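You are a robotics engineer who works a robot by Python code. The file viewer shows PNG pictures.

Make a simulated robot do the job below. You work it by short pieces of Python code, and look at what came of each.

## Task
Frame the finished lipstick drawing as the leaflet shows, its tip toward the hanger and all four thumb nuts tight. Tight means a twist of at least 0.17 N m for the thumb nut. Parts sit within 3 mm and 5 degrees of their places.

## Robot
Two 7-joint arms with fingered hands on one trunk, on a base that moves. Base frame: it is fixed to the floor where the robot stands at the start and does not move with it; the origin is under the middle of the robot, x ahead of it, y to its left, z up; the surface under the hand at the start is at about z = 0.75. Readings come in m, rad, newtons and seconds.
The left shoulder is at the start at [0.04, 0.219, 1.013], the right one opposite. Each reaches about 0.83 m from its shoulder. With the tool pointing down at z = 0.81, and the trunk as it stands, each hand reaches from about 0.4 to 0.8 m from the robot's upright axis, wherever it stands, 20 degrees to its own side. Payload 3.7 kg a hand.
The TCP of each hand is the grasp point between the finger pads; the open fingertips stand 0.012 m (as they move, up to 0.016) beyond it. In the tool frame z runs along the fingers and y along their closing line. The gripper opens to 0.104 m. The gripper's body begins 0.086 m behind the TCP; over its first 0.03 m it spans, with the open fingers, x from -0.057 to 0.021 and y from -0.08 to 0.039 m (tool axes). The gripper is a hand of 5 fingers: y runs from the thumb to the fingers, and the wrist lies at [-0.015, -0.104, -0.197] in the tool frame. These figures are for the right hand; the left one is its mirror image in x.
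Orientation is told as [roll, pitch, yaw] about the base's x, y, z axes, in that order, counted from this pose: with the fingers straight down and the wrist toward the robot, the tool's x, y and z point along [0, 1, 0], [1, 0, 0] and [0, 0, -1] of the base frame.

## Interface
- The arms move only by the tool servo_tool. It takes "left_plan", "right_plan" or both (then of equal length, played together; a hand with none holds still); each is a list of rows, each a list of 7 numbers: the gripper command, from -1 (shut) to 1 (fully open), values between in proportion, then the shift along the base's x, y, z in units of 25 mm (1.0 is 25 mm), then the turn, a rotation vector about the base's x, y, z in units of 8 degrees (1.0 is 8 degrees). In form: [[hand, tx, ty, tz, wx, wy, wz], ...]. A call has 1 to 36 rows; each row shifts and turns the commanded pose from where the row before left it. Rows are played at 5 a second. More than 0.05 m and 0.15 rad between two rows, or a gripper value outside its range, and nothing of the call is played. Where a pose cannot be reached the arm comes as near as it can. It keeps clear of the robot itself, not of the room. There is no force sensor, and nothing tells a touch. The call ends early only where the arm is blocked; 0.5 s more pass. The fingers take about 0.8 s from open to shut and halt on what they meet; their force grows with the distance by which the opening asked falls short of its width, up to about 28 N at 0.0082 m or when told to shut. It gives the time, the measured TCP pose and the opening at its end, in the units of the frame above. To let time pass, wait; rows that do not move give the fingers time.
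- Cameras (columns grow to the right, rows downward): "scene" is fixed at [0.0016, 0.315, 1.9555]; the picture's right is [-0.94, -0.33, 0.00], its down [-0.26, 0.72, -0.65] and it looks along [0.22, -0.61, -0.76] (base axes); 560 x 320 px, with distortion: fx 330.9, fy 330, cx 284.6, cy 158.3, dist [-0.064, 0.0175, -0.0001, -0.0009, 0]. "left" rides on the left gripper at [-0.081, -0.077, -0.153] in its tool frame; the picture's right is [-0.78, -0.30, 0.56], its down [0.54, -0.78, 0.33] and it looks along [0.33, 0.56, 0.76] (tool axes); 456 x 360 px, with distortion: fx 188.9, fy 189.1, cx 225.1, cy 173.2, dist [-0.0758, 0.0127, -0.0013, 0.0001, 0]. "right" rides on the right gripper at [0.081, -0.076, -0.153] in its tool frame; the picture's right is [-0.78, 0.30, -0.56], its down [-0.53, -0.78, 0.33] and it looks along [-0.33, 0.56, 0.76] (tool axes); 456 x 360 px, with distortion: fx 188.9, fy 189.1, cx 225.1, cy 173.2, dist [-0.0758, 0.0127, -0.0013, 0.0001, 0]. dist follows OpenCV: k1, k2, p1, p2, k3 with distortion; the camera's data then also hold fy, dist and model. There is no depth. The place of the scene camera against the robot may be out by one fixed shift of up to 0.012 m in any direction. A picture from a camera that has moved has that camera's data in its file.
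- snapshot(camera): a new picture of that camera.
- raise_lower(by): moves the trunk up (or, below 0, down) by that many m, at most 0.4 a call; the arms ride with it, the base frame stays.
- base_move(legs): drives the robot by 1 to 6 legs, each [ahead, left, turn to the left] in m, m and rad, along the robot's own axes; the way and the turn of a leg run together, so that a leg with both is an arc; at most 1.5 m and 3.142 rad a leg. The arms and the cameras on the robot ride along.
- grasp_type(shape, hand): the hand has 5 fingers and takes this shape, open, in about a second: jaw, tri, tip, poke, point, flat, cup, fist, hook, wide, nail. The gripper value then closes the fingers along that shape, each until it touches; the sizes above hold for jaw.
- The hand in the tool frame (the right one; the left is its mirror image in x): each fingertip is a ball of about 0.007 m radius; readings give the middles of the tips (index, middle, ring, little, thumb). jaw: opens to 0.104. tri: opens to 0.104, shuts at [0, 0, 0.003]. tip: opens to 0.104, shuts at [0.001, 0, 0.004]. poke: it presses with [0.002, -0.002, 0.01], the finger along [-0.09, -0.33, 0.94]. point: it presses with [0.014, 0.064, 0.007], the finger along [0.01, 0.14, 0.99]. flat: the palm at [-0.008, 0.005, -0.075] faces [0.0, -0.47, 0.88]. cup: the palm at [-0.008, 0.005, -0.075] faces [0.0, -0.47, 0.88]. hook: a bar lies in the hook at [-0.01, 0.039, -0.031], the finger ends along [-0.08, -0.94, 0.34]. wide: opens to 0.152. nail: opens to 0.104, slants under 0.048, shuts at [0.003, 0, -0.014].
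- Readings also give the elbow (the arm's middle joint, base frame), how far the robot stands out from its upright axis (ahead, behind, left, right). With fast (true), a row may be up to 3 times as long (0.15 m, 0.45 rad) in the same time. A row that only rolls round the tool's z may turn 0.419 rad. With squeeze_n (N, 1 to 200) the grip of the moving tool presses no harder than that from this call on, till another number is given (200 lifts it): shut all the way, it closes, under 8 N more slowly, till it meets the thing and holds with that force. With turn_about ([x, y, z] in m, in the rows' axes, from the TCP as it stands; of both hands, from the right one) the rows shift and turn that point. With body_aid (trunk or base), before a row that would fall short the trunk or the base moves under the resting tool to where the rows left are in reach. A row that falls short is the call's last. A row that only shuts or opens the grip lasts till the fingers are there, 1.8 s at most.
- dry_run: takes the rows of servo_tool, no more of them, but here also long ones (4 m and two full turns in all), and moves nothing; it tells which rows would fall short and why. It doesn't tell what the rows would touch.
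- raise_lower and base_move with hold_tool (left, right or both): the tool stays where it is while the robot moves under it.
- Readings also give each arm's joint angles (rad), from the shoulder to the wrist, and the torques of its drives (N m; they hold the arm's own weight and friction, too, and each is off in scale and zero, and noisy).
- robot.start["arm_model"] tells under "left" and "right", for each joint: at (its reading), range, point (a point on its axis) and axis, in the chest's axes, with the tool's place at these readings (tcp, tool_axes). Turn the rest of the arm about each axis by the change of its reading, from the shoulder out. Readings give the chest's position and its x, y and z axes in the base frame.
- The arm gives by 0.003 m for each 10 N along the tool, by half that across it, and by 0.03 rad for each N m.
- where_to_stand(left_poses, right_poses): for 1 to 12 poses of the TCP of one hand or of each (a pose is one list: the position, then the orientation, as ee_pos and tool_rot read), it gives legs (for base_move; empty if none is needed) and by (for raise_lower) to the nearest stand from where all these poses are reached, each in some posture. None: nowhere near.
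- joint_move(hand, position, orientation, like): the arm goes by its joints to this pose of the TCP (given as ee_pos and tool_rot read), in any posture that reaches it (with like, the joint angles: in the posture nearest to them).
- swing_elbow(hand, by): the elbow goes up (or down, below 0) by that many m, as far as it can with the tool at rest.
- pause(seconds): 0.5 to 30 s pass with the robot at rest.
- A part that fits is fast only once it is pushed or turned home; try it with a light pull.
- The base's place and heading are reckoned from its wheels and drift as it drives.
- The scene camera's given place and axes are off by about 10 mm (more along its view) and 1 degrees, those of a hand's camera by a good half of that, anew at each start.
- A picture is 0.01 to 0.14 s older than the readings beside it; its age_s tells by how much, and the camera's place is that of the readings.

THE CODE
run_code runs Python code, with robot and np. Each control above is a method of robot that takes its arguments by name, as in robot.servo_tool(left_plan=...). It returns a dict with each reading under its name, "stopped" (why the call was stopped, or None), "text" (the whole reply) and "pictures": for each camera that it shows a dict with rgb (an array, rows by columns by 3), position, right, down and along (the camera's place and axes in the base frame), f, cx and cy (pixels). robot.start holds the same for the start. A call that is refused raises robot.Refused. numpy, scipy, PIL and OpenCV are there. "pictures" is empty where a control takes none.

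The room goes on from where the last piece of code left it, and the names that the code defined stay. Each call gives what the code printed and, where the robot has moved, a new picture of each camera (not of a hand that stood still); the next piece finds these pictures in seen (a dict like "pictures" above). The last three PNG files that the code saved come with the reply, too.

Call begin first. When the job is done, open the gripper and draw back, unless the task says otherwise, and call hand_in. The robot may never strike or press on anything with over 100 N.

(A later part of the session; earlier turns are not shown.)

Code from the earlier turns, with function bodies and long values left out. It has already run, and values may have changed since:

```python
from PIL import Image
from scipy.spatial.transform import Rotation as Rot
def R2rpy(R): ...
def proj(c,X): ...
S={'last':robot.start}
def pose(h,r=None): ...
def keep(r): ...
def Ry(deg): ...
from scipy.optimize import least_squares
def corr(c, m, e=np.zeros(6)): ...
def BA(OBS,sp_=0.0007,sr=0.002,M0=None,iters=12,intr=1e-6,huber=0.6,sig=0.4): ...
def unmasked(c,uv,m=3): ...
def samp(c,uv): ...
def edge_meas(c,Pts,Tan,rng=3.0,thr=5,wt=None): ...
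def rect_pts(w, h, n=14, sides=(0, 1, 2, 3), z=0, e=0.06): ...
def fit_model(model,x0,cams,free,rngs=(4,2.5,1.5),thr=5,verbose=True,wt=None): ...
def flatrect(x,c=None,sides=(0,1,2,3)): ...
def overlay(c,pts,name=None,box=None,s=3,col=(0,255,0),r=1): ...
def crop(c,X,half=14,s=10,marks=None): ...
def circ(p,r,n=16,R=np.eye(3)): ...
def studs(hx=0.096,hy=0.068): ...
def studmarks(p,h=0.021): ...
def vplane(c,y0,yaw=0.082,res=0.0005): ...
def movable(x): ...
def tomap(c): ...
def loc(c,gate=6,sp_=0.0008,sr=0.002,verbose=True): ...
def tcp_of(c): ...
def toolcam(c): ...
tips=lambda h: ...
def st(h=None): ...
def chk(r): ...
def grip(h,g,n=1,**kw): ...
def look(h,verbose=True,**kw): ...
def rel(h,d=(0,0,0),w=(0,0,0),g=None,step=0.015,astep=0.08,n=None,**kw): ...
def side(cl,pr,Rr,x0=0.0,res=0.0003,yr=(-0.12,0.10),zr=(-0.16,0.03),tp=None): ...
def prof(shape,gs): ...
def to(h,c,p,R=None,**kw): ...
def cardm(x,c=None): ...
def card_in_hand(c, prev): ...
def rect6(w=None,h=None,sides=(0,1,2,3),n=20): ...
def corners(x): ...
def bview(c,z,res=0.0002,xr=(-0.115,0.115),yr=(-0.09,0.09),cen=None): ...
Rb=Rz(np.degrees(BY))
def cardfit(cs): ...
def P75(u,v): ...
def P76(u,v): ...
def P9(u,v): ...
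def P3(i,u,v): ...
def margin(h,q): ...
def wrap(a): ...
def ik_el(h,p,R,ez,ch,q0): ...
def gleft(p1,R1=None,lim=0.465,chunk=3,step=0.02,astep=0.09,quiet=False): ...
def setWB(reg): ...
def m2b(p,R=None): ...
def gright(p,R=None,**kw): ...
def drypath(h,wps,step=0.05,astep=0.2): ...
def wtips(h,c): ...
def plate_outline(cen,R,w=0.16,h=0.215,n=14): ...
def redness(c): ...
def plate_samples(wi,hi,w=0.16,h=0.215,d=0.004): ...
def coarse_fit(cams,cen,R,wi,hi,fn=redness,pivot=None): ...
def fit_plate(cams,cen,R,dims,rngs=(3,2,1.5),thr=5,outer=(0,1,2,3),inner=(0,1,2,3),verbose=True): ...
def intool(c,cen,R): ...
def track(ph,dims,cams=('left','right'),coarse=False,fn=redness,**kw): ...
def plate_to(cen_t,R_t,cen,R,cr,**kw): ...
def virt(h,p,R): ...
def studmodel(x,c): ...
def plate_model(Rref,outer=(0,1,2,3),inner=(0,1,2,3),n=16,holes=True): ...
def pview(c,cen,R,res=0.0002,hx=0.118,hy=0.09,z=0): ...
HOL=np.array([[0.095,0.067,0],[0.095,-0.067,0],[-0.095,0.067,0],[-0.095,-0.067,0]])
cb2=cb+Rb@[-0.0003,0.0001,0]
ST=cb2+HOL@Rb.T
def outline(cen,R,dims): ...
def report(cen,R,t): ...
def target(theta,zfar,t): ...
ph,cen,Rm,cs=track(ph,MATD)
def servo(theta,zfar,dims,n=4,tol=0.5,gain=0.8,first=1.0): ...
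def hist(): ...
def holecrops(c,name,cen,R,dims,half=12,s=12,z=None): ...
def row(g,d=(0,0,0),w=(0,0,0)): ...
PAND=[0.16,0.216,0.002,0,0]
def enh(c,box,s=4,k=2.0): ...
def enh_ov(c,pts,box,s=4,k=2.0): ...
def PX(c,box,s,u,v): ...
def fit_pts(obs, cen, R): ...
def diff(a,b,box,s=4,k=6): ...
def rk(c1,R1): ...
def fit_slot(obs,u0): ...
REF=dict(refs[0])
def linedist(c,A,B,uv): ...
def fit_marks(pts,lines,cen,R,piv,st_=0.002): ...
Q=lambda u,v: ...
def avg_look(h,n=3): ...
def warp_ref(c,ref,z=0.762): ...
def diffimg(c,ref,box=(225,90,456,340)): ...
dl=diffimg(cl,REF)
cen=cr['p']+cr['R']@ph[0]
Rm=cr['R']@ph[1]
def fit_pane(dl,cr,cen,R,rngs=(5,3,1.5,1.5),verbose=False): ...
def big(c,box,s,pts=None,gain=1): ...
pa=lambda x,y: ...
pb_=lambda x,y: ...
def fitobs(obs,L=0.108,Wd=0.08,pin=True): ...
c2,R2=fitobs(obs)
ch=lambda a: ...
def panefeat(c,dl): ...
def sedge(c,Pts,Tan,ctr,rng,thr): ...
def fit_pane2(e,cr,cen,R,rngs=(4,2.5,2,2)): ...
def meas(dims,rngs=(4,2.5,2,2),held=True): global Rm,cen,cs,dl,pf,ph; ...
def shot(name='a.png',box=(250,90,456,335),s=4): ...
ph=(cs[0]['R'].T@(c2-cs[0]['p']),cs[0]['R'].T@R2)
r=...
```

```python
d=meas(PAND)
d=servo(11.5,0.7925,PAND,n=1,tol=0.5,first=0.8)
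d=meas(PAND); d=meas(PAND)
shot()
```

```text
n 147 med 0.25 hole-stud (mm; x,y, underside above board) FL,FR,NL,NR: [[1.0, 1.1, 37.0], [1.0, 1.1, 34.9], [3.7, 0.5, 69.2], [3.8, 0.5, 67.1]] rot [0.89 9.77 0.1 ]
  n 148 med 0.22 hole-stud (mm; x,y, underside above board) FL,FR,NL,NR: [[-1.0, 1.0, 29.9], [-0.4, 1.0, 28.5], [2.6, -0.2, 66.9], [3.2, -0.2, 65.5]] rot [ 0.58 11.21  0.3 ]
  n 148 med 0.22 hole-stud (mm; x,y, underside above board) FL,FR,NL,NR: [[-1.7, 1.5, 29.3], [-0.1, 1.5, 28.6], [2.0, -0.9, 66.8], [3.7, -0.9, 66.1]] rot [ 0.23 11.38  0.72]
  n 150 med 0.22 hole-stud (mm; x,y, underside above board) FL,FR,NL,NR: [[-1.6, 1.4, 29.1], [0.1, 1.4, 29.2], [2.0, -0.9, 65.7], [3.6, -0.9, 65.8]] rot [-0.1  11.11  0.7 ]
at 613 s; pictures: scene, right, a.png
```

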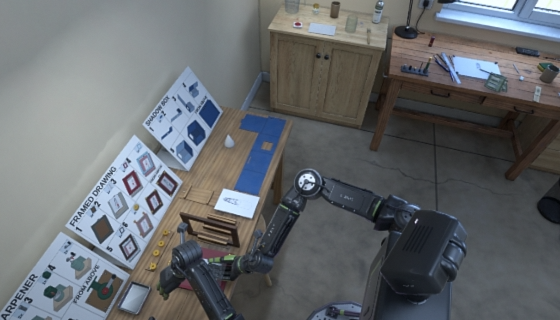

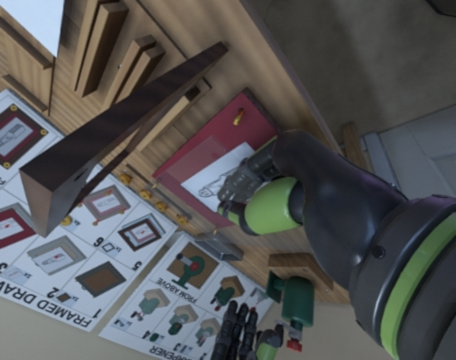

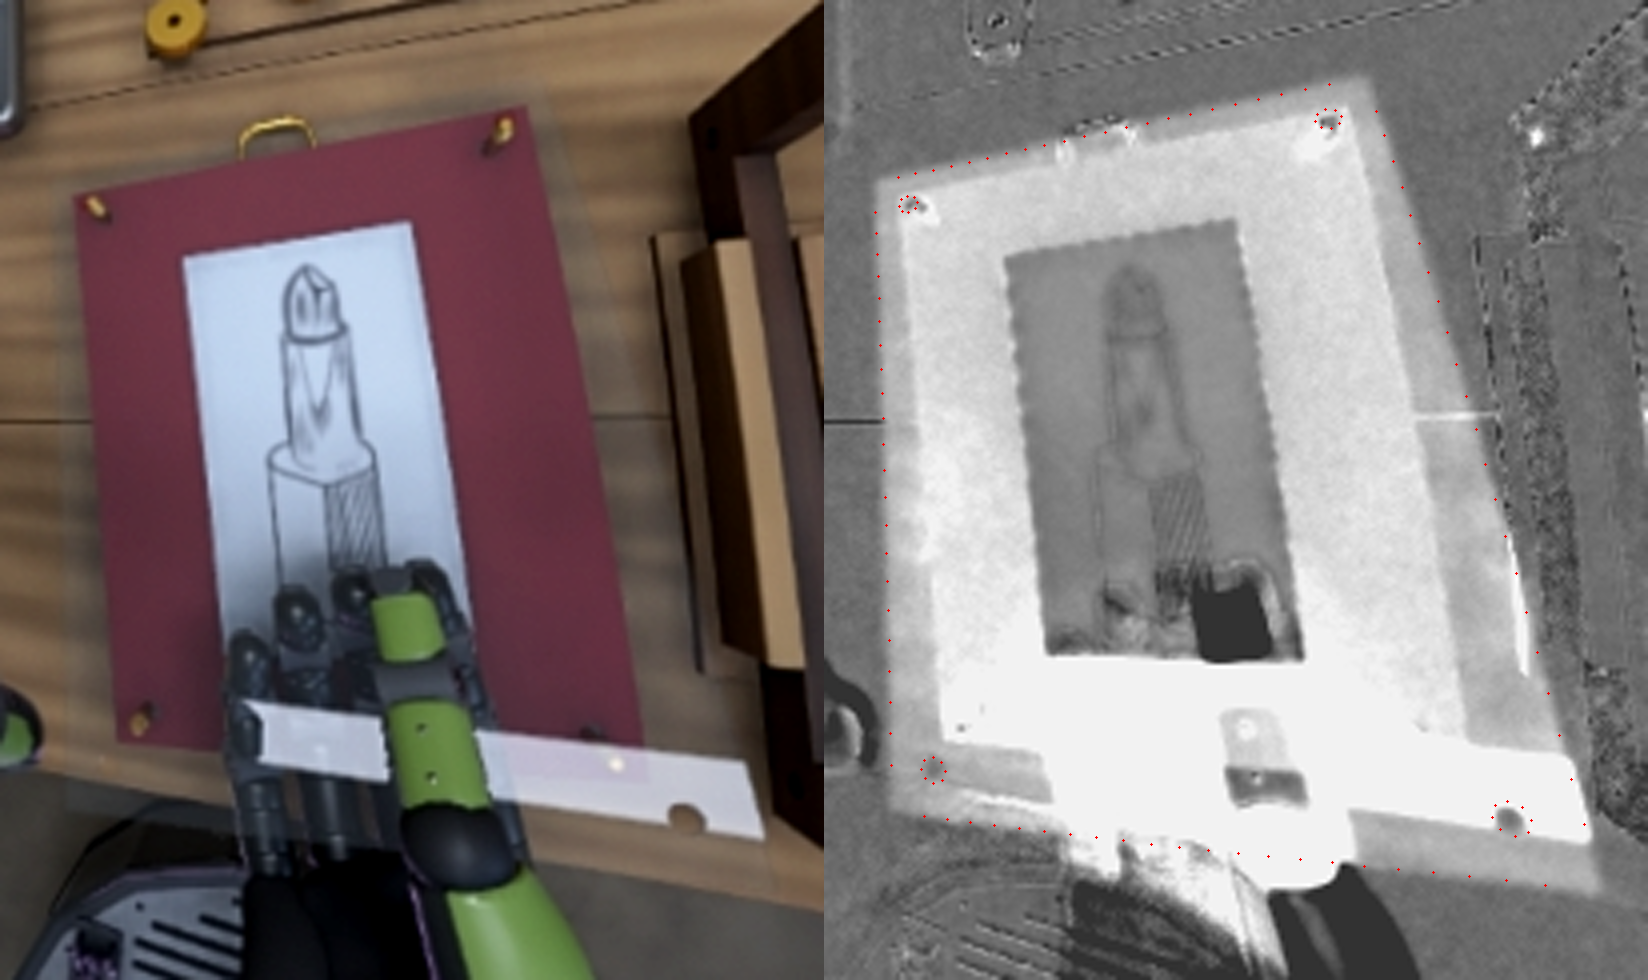

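```python
d=servo(11.5,0.7915,PAND,n=1,first=0.9)
d=servo(11.5,0.7865,PAND,n=1,first=0.9)
d=meas(PAND)
shot(); print(cs[0]['p'], np.round(np.degrees(R2rpy(cs[0]['R'])),1), np.round(np.degrees(Rot.from_matrix(ph[1]).as_rotvec()),1))
```

```text
n 150 med 0.23 hole-stud (mm; x,y, underside above board) FL,FR,NL,NR: [[-1.6, 1.0, 27.6], [-0.5, 1.0, 29.2], [1.8, -0.1, 62.9], [2.8, -0.1, 64.5]] rot [-0.73 10.7   0.4 ]
  n 142 med 0.25 hole-stud (mm; x,y, underside above board) FL,FR,NL,NR: [[1.9, -0.7, 19.5], [1.5, -0.7, 19.9], [6.4, -0.0, 60.6], [6.0, -0.0, 60.9]] rot [-0.12 12.47 -0.2 ]
  n 147 med 0.20 hole-stud (mm; x,y, underside above board) FL,FR,NL,NR: [[1.2, -1.4, 18.3], [0.9, -1.2, 23.8], [5.2, 0.6, 57.3], [5.0, 0.7, 62.8]] rot [-2.34 11.86 -0.34]
[ 0.368  -0.044   0.8158] [  40.    81.3 -127.6] [ 69.6 -60.8  71.9]
at 623 s; pictures: scene, right, a.png
```

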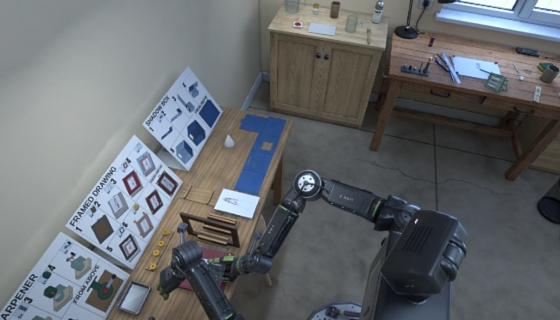

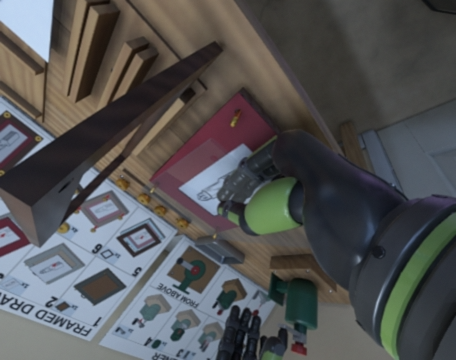

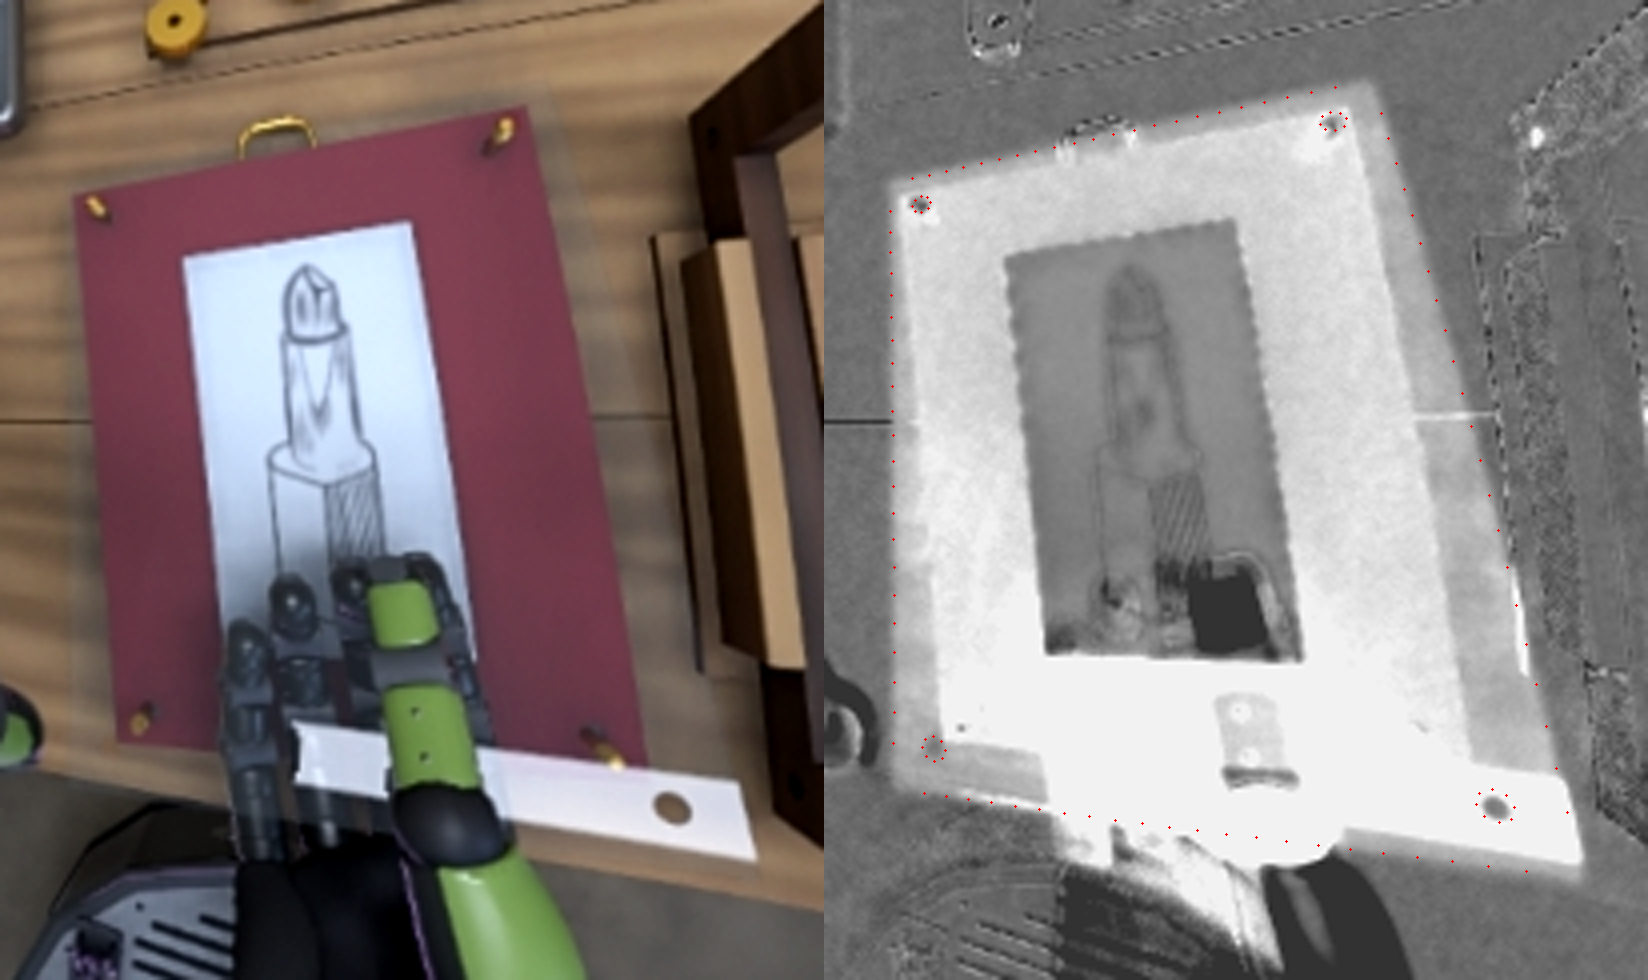

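```python
rel('right',Rb@[-0.001,0.0003,-0.005],step=0.003)
d=meas(PAND)
rel('right',[0,0,0.001],g=-0.95,n=2,squeeze_n=5); grip('right',-0.95,3)
d=meas(PAND,rngs=(6,4,2.5,2,2))
shot(); print(cs[0]['p'], S['last']['right_opening'],np.round(np.array(tips('right'))*1000,1).tolist())
```

```text
n 141 med 0.19 hole-stud (mm; x,y, underside above board) FL,FR,NL,NR: [[0.4, -0.1, 15.9], [0.3, -0.1, 18.2], [4.3, 0.6, 54.3], [4.2, 0.7, 56.5]] rot [-0.95 11.64 -0.14]
  n 146 med 0.20 hole-stud (mm; x,y, underside above board) FL,FR,NL,NR: [[-1.0, -0.8, 9.5], [-0.4, -0.5, 18.6], [3.7, 1.3, 51.1], [4.2, 1.6, 60.2]] rot [-3.93 12.68 -0.19]
[ 0.3674 -0.0443  0.8113] 0.0045 [[6.1, 7.2, 4.1], [-10.2, 7.4, 2.6], [-28.1, 4.8, 0.0], [-41.6, 4.3, -12.2], [0.9, -9.4, 1.4]]
at 633 s; pictures: scene, right, a.png
```

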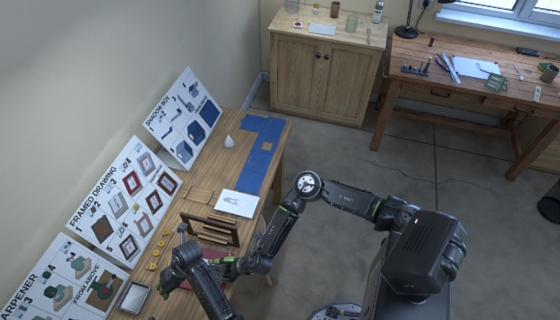

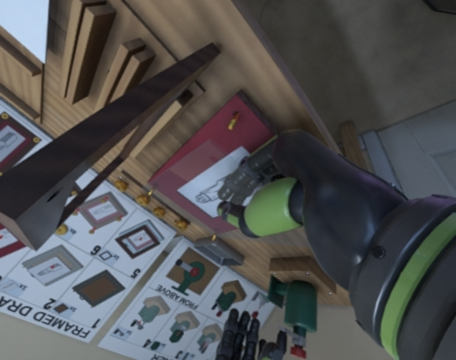

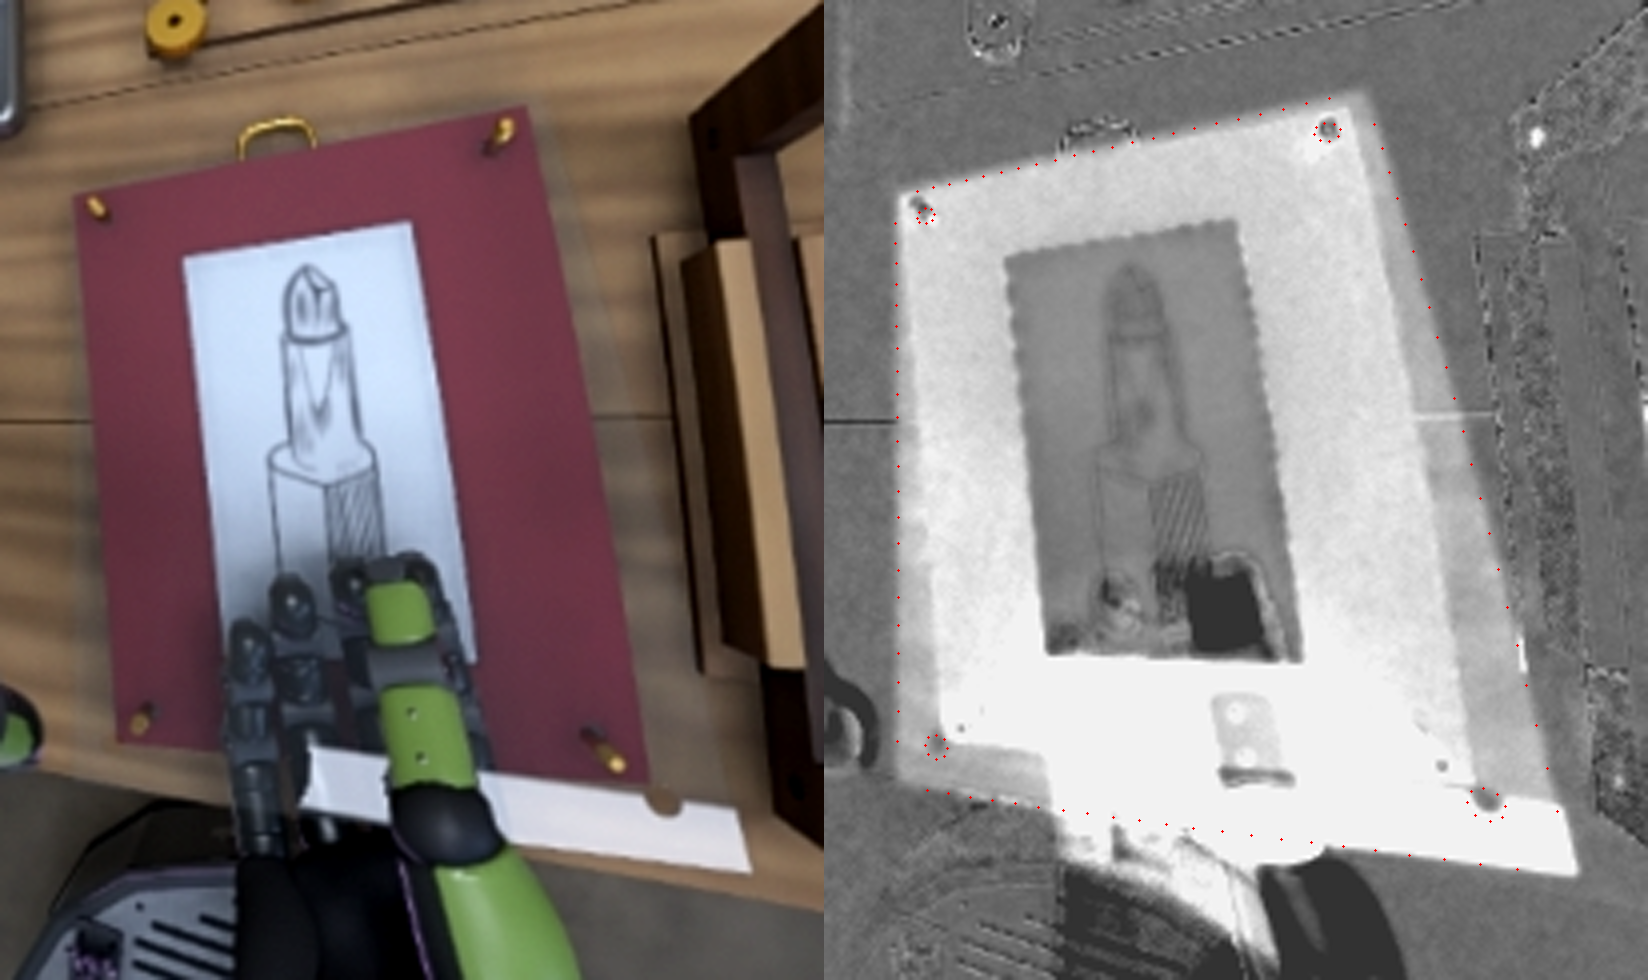

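```python
rel('right',[0,0,0.002],g=-0.85,n=2); grip('right',-0.85,2)
d=meas(PAND,rngs=(6,4,2.5,2,2),held=False)
rel('right',Rb@[-0.02,0,0],step=0.004)
d=meas(PAND,rngs=(6,4,2.5,2,2),held=False)
shot(); print(cs[0]['p'], S['last']['right_opening'],np.round(np.array(tips('right'))*1000,1).tolist())
```

```text
n 144 med 0.17 hole-stud (mm; x,y, underside above board) FL,FR,NL,NR: [[0.7, -0.8, 6.7], [0.1, -0.8, 7.2], [8.1, 0.1, 59.4], [7.6, 0.1, 59.9]] rot [-0.18 16.11 -0.25]
  n 146 med 0.19 hole-stud (mm; x,y, underside above board) FL,FR,NL,NR: [[0.5, -1.1, 6.4], [0.4, -1.0, 5.5], [6.7, -1.2, 54.5], [6.6, -1.2, 53.6]] rot [ 0.39 14.64 -0.  ]
[ 0.3464 -0.0477  0.8141] 0.0063 [[5.5, 9.1, 3.8], [-11.5, 9.5, 3.4], [-27.0, 7.8, 0.1], [-43.0, 6.8, -12.3], [0.9, -9.4, 1.4]]
at 643 s; pictures: scene, right, a.png
```

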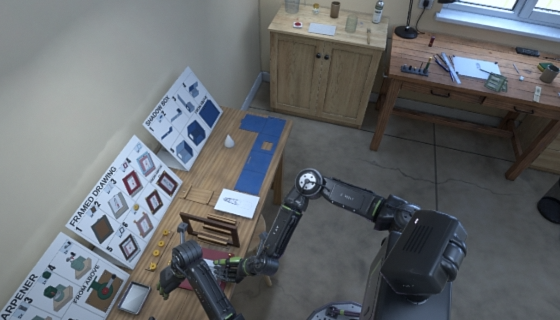

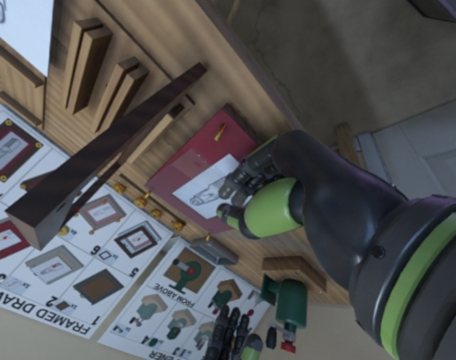

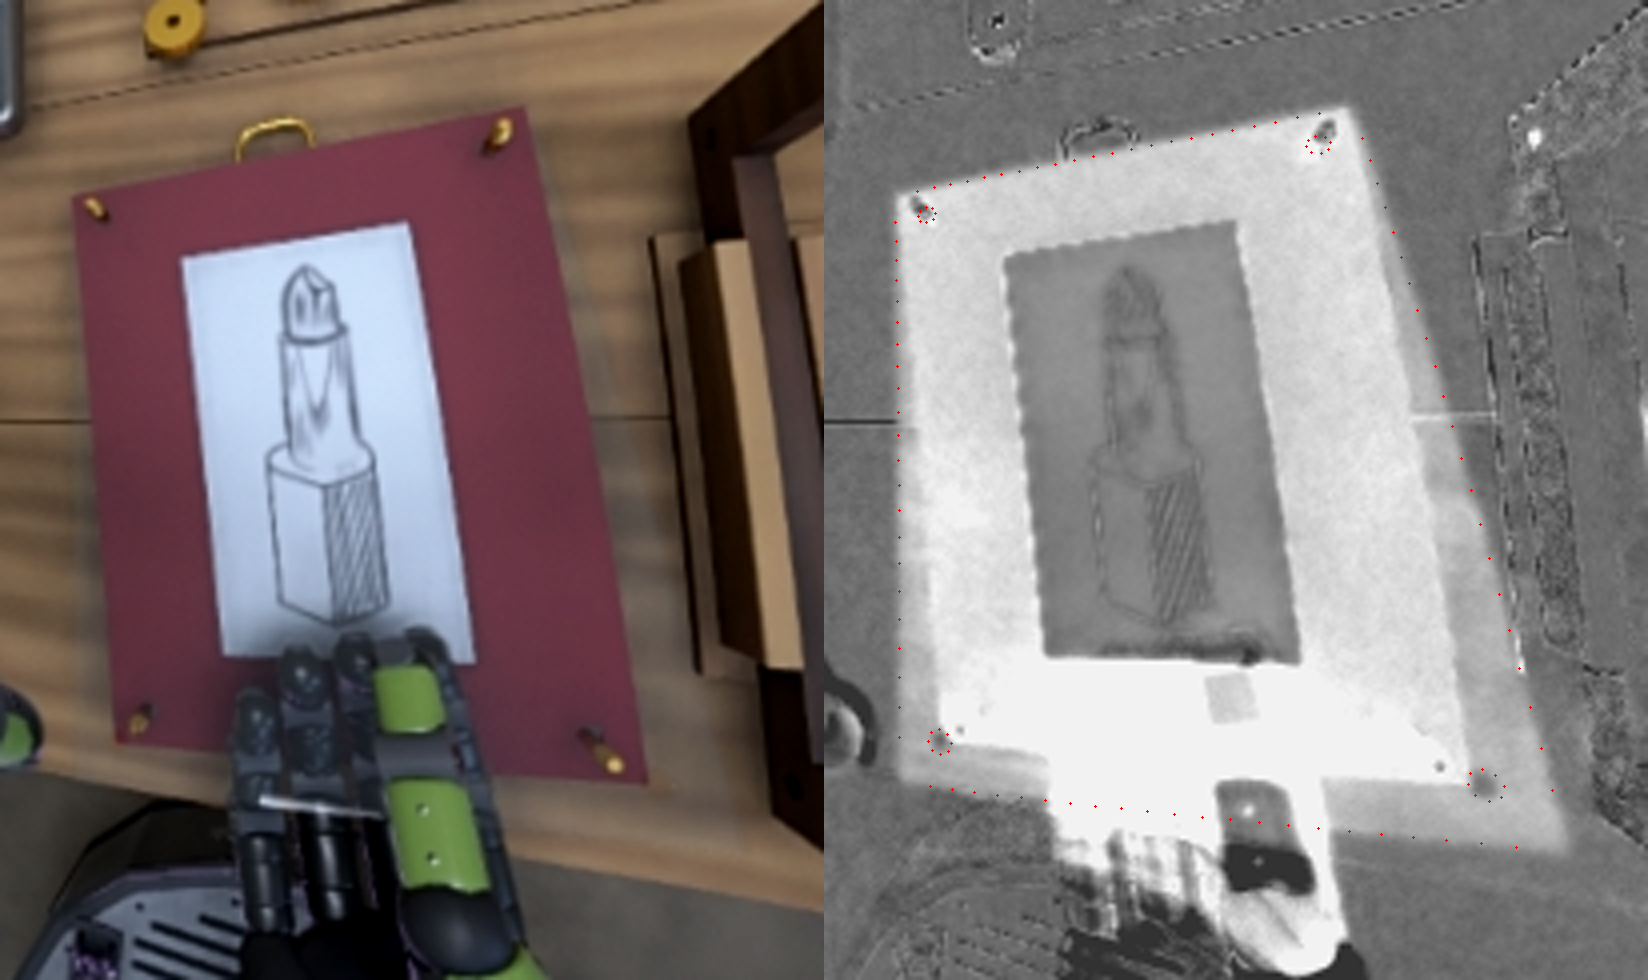

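```python
rel('right',Rb@[-0.022,0.001,0],step=0.004)
d=meas(PAND,rngs=(6,4,2.5,2,2),held=False); print(cs[0]['p'],Rm.T@(cs[0]['p']-cen))
rel('right',Rb@[-0.004,0,-0.012],step=0.004)
cen=cen-[0,0,0.006]; Rm=Rb@Ry(-3.5)@Rb.T@Rm
d=meas(PAND,rngs=(6,4,2.5,2,2),held=False); print(cs[0]['p'],Rm.T@(cs[0]['p']-cen))
shot(); print(np.round(np.degrees(R2rpy(cs[0]['R'])),1), cs[0]['R'][:,2])
```

```text
n 144 med 0.17 hole-stud (mm; x,y, underside above board) FL,FR,NL,NR: [[-0.3, -1.2, 7.6], [-0.2, -1.2, 6.4], [4.1, -1.7, 48.1], [4.2, -1.7, 46.9]] rot [ 0.5  12.33  0.1 ]
[ 0.3245 -0.0501  0.8132] [-0.0929 -0.0121  0.001 ]
  n 143 med 0.16 hole-stud (mm; x,y, underside above board) FL,FR,NL,NR: [[0.4, -1.6, 5.2], [0.2, -1.6, 4.1], [3.1, -1.6, 36.9], [2.9, -1.6, 35.8]] rot [ 0.48  9.61 -0.04]
[ 0.3213 -0.0511  0.8024] [-0.095  -0.0127  0.0009]
[  40.6   81.4 -127.1] [ 0.9719  0.2065 -0.1133]
at 653 s; pictures: scene, right, a.png
```

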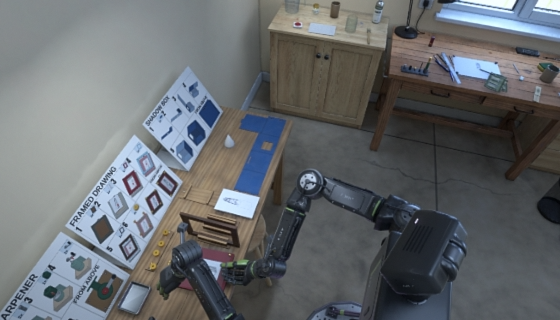

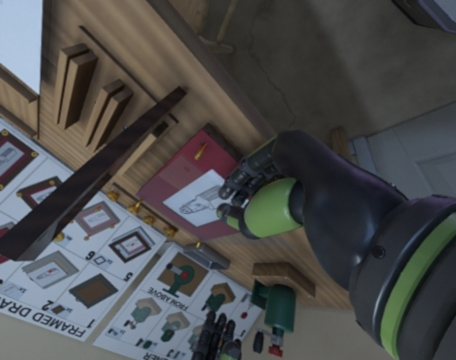

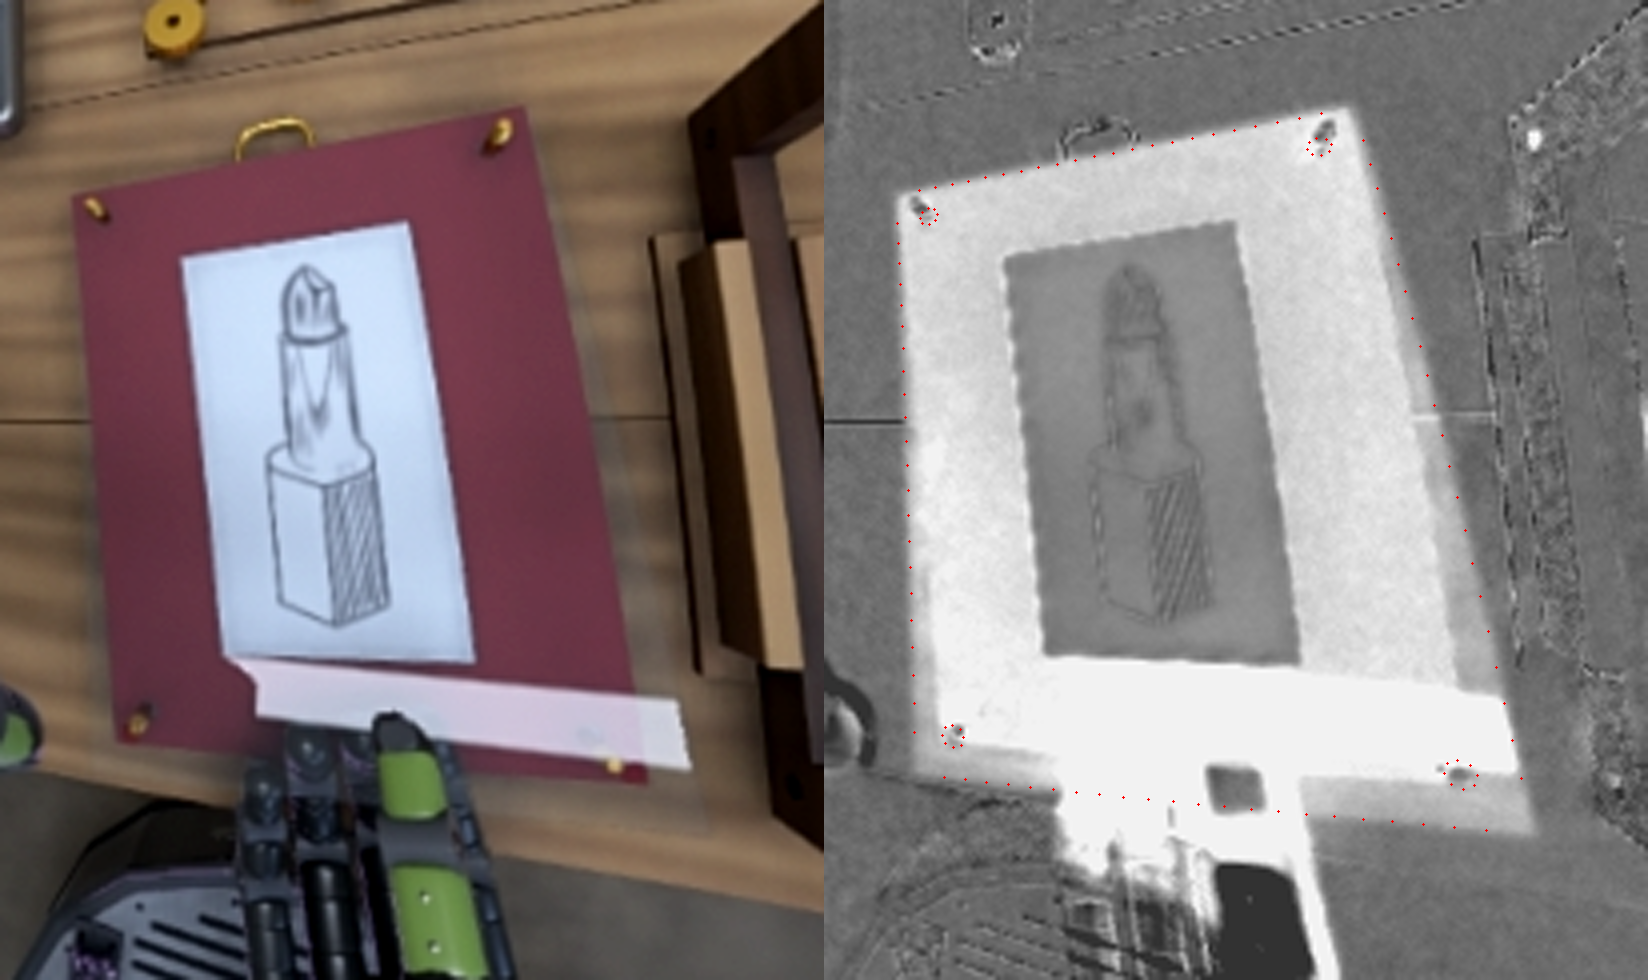

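```python
rel('right',Rb@[-0.002,0.0012,-0.0095],w=Rb@[0,4,0],step=0.003)
cen=cen-[0,0,0.0045]; Rm=Rb@Ry(-2.7)@Rb.T@Rm
d=meas(PAND,rngs=(4,2.5,2,2),held=False); print(cs[0]['p'],Rm.T@(cs[0]['p']-cen))
shot(); print(S['last']['right_joint torques'])
```

```text
n 145 med 0.17 hole-stud (mm; x,y, underside above board) FL,FR,NL,NR: [[1.1, -0.8, 2.5], [0.2, -0.8, 3.0], [3.6, 0.5, 33.3], [2.7, 0.6, 33.8]] rot [-0.2   9.32 -0.4 ]
[ 0.3193 -0.0503  0.7968] [-0.0965 -0.0138 -0.0024]
[10.94, -0.55, 3.32, 0.75, 0.57, 0.86, -0.07]
at 658 s; pictures: scene, right, a.png
```

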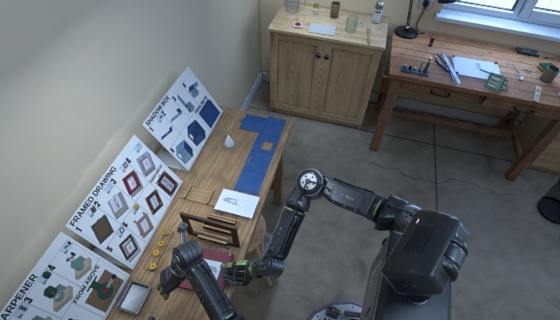

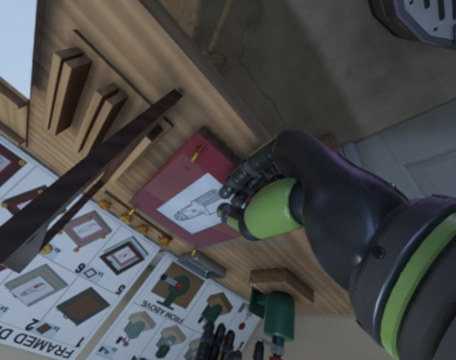

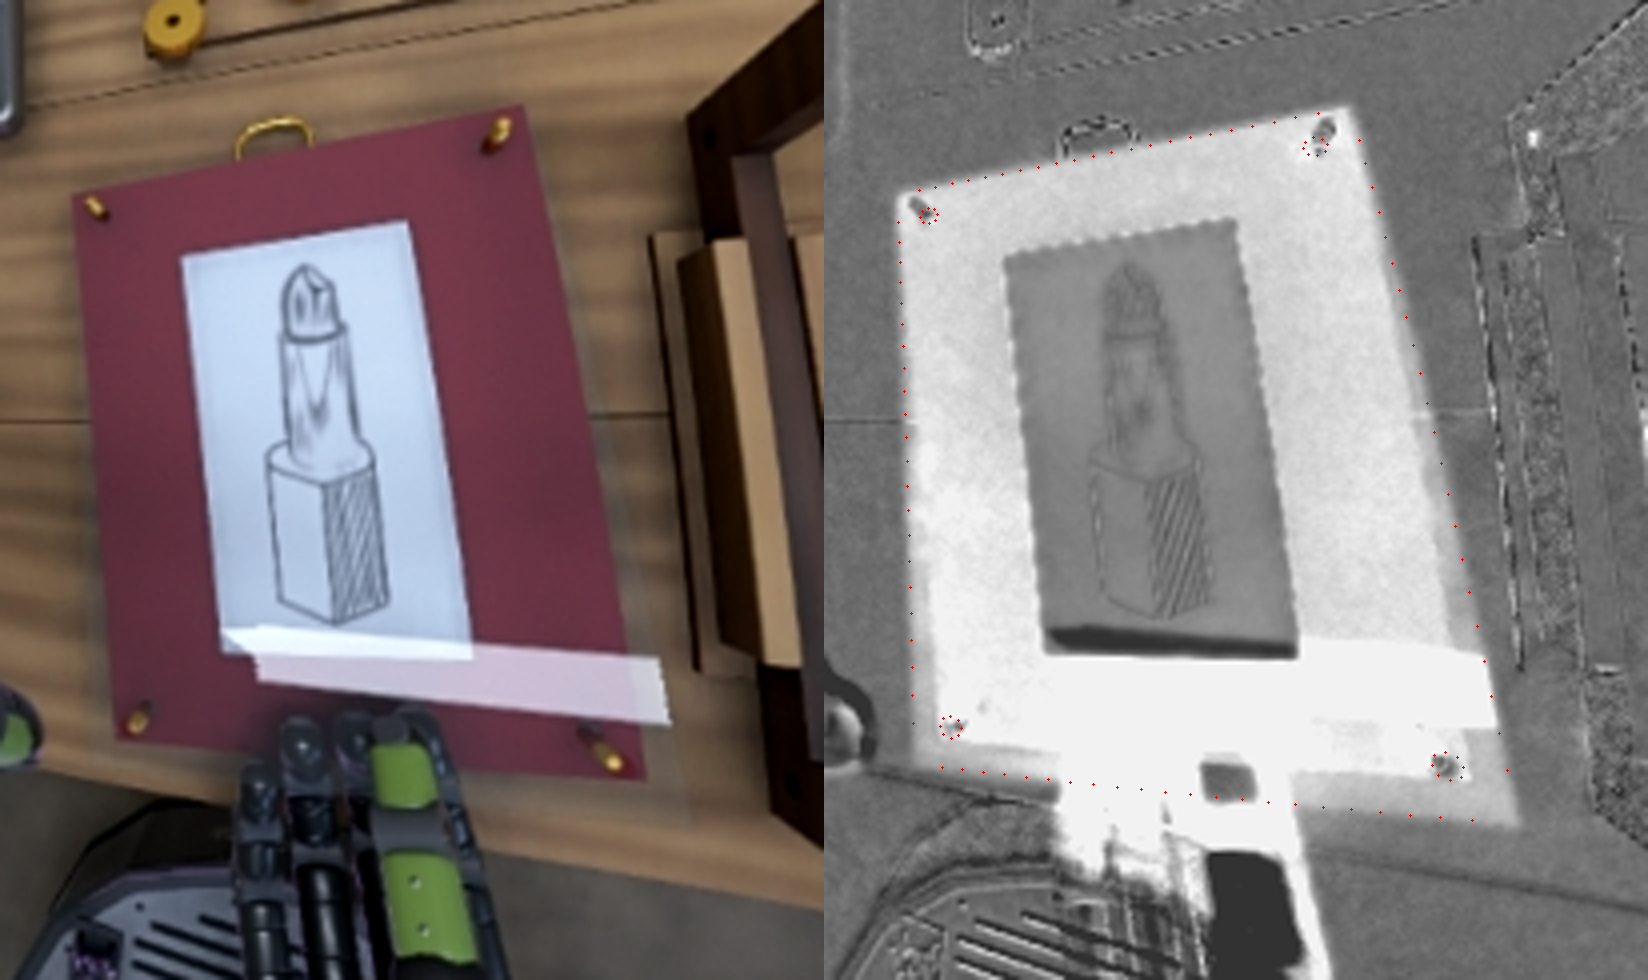

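```python
rel('right',[0,0,0.005],step=0.003); print(S['last']['right_joint torques'],pose('right')[0])
rel('right',Rb@[-0.008,0,0],step=0.003); print(S['last']['right_joint torques'],pose('right')[0])
rel('right',Rb@[-0.002,0,-0.003],step=0.002); print(S['last']['right_joint torques'],pose('right')[0])
d=meas(PAND,rngs=(4,2.5,2,2),held=False); print(cs[0]['p'],Rm.T@(cs[0]['p']-cen))
shot()
```

```text
[10.05, -0.12, 2.68, 1.63, 0.94, 0.46, 0.03] [ 0.3227 -0.0511  0.8029]
[12.32, 0.18, 4.25, 0.2, -0.15, -0.15, 0.04] [ 0.3136 -0.0498  0.8   ]
[14.22, -0.09, 5.09, 0.02, -0.77, -0.2, 0.0] [ 0.3094 -0.0535  0.7942]
  n 150 med 0.14 hole-stud (mm; x,y, underside above board) FL,FR,NL,NR: [[0.6, -0.9, 2.2], [-0.0, -0.9, 3.1], [2.1, 0.1, 25.8], [1.4, 0.1, 26.7]] rot [-0.37  7.15 -0.28]
[ 0.3089 -0.0519  0.7938] [-0.1061 -0.0134  0.0008]
at 666 s; pictures: scene, right, a.png
```

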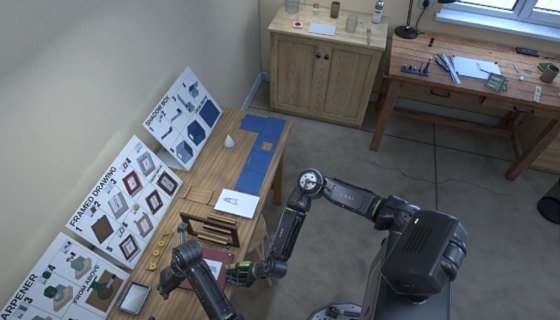

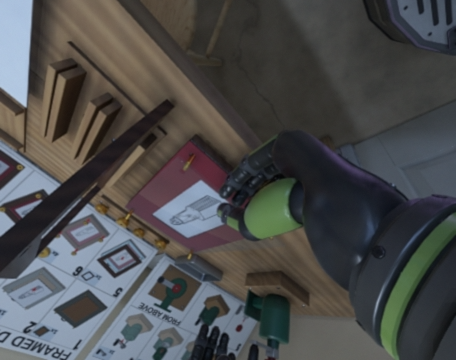

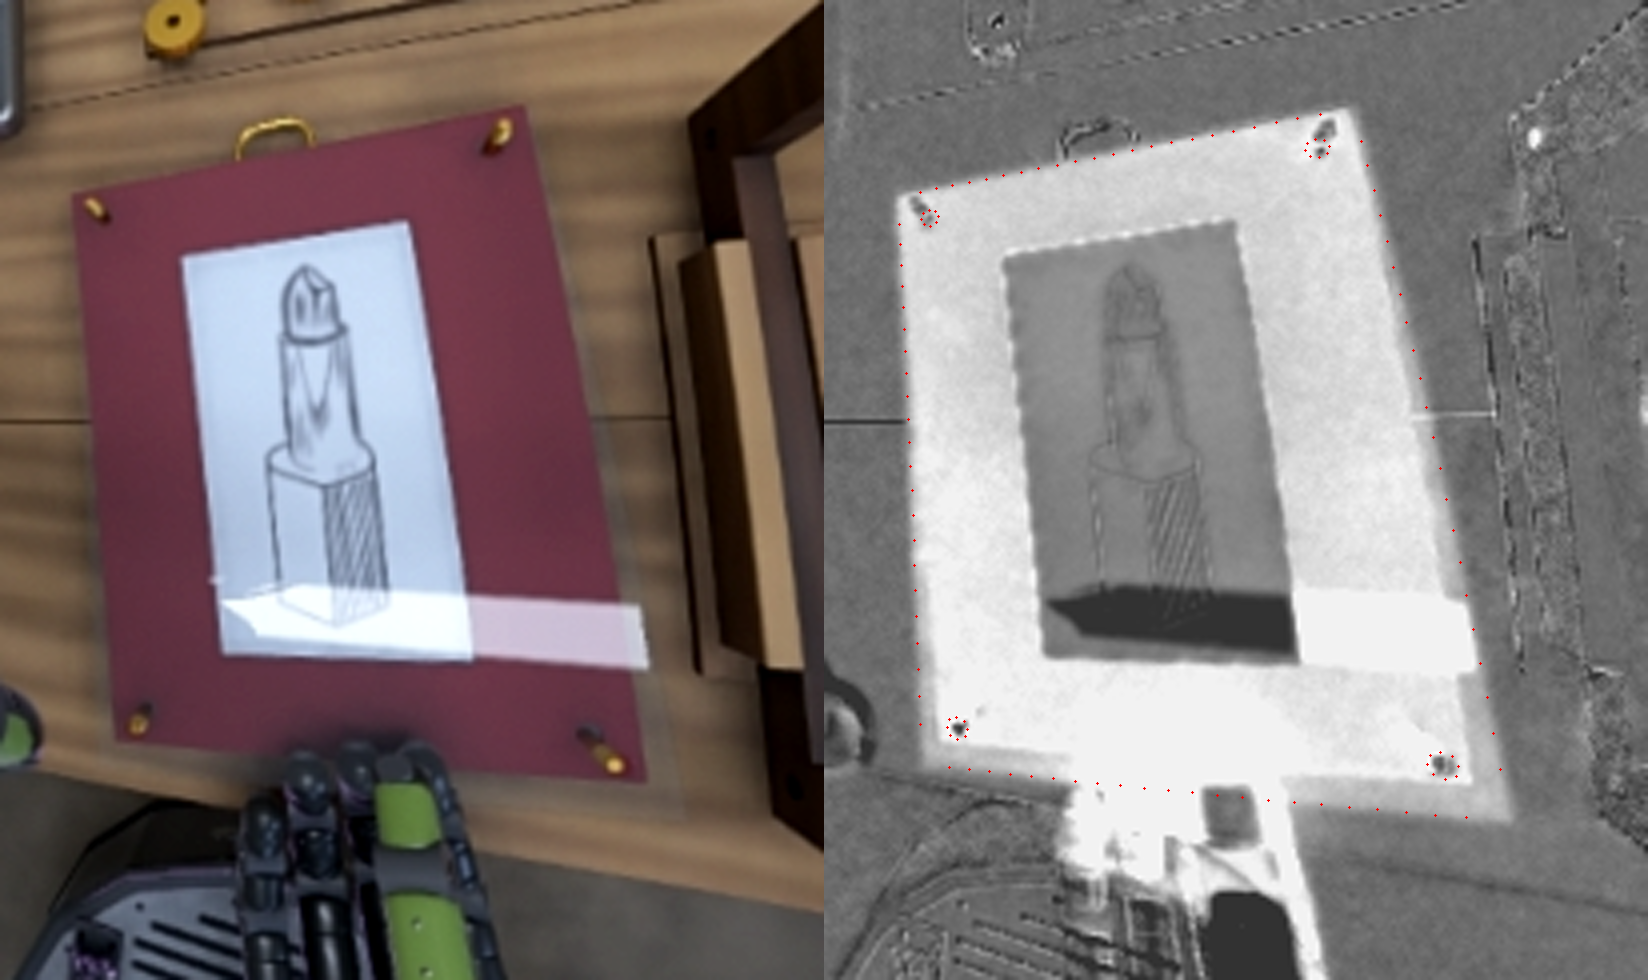

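```python
rel('right',Rb@[-0.014,0,0],step=0.002)
rel('right',Rb@[-0.03,0,0.004],step=0.008)
cr=look('right',False); cl=avg_look('left',2); cs=[cr,cl]; dl=diffimg(cl,REF); pf=panefeat(cl,dl)
cen=np.array([*cb2[:2],0.7673]); Rm=Rb.copy(); shot()
```

```text
at 673 s; pictures: scene, right, a.png
```

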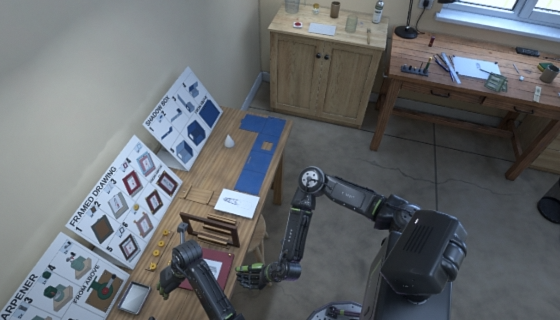

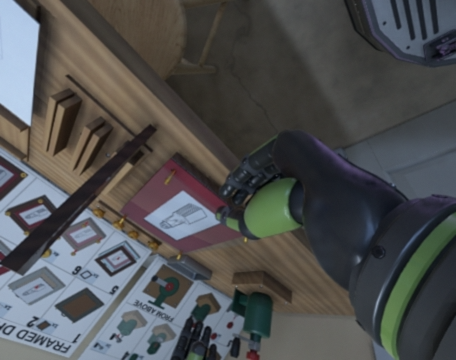

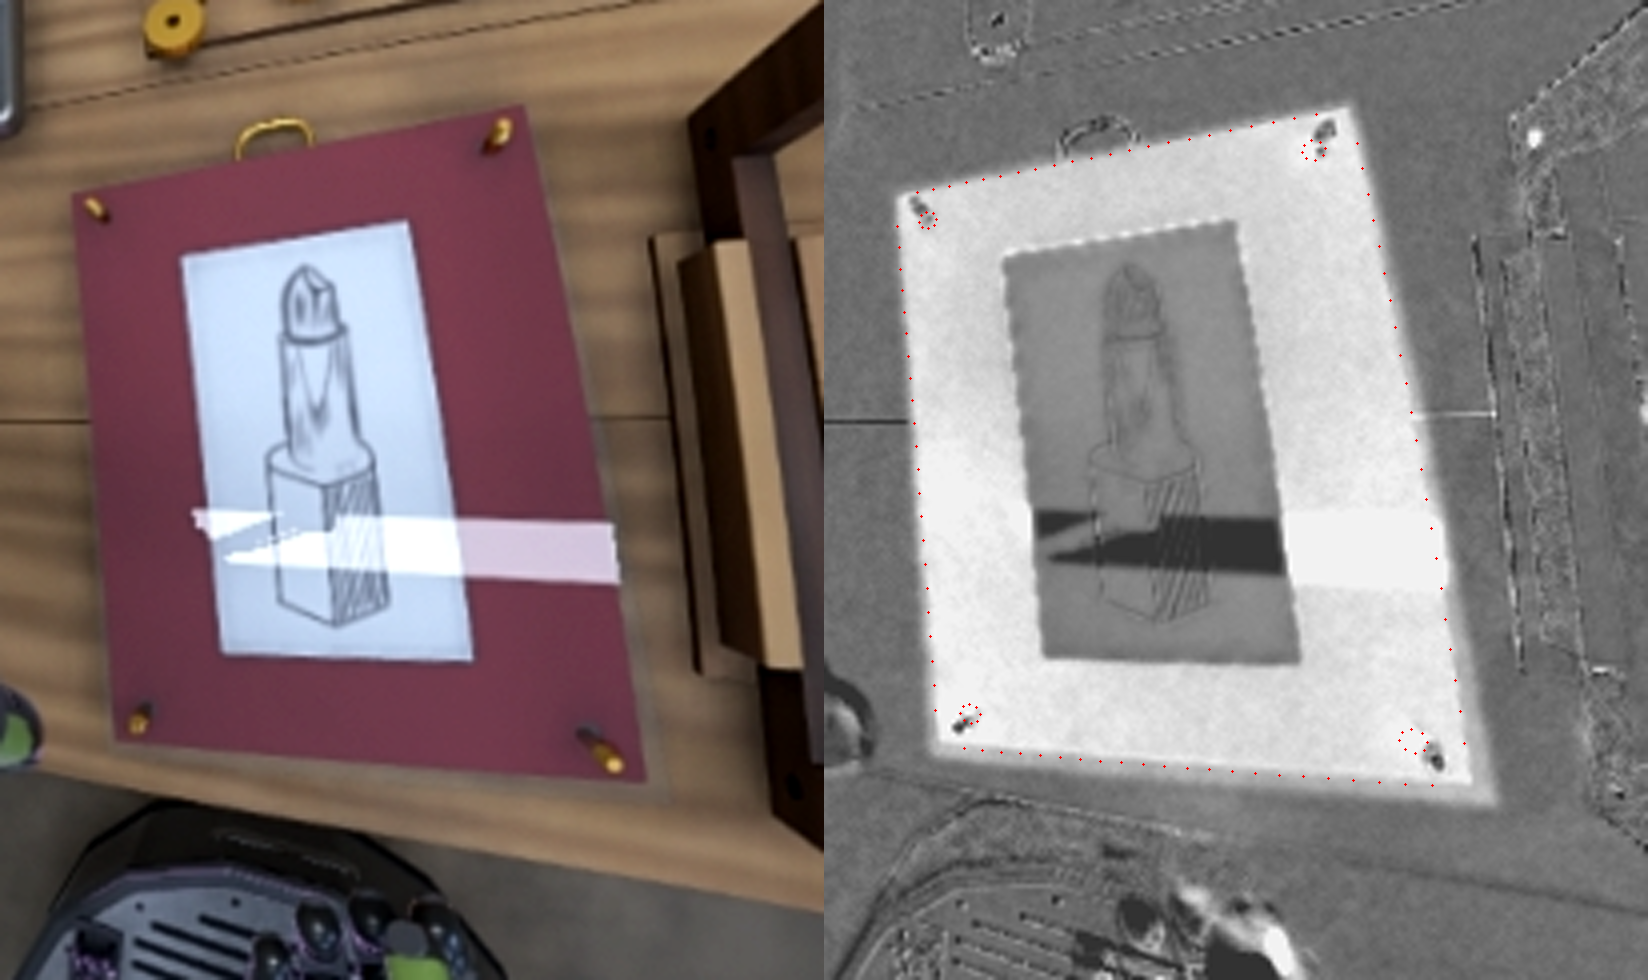

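```python
cen=np.array([*cb2[:2],0.7745]); Rm=Rb@Ry(4)
d=meas(PAND,rngs=(4,2.5,2,2),held=False); d=meas(PAND,rngs=(4,2.5,2,2),held=False); shot(); st('right'); print(cs[0]['R'])
```

```text
n 162 med 0.16 hole-stud (mm; x,y, underside above board) FL,FR,NL,NR: [[0.9, -0.6, 1.5], [1.0, -0.6, 0.9], [1.5, -0.8, 16.8], [1.6, -0.8, 16.2]] rot [0.26 4.61 0.05]
  n 162 med 0.15 hole-stud (mm; x,y, underside above board) FL,FR,NL,NR: [[0.9, -0.7, 1.6], [0.9, -0.7, 0.8], [1.5, -0.8, 16.9], [1.6, -0.8, 16.1]] rot [0.31 4.63 0.04]
right [0.2662, -0.0599, 0.8006] [  26.7   78.3 -141. ] open 0.0068 elbow [0.0914, -0.3304, 1.0775] q [1.477, 0.297, -2.091, 1.88, 0.475, -1.204, -1.377]
out [0.711, 0.37, 0.306, 0.363] base [-0.2475, -0.0305, -0.007] chest [-0.2479, -0.0306, 1.1177] t 670.7
[[ 0.2229 -0.1573  0.9621]
 [-0.9703 -0.1312  0.2034]
 [ 0.0942 -0.9788 -0.1819]]
at 680 s; pictures: a.png
```

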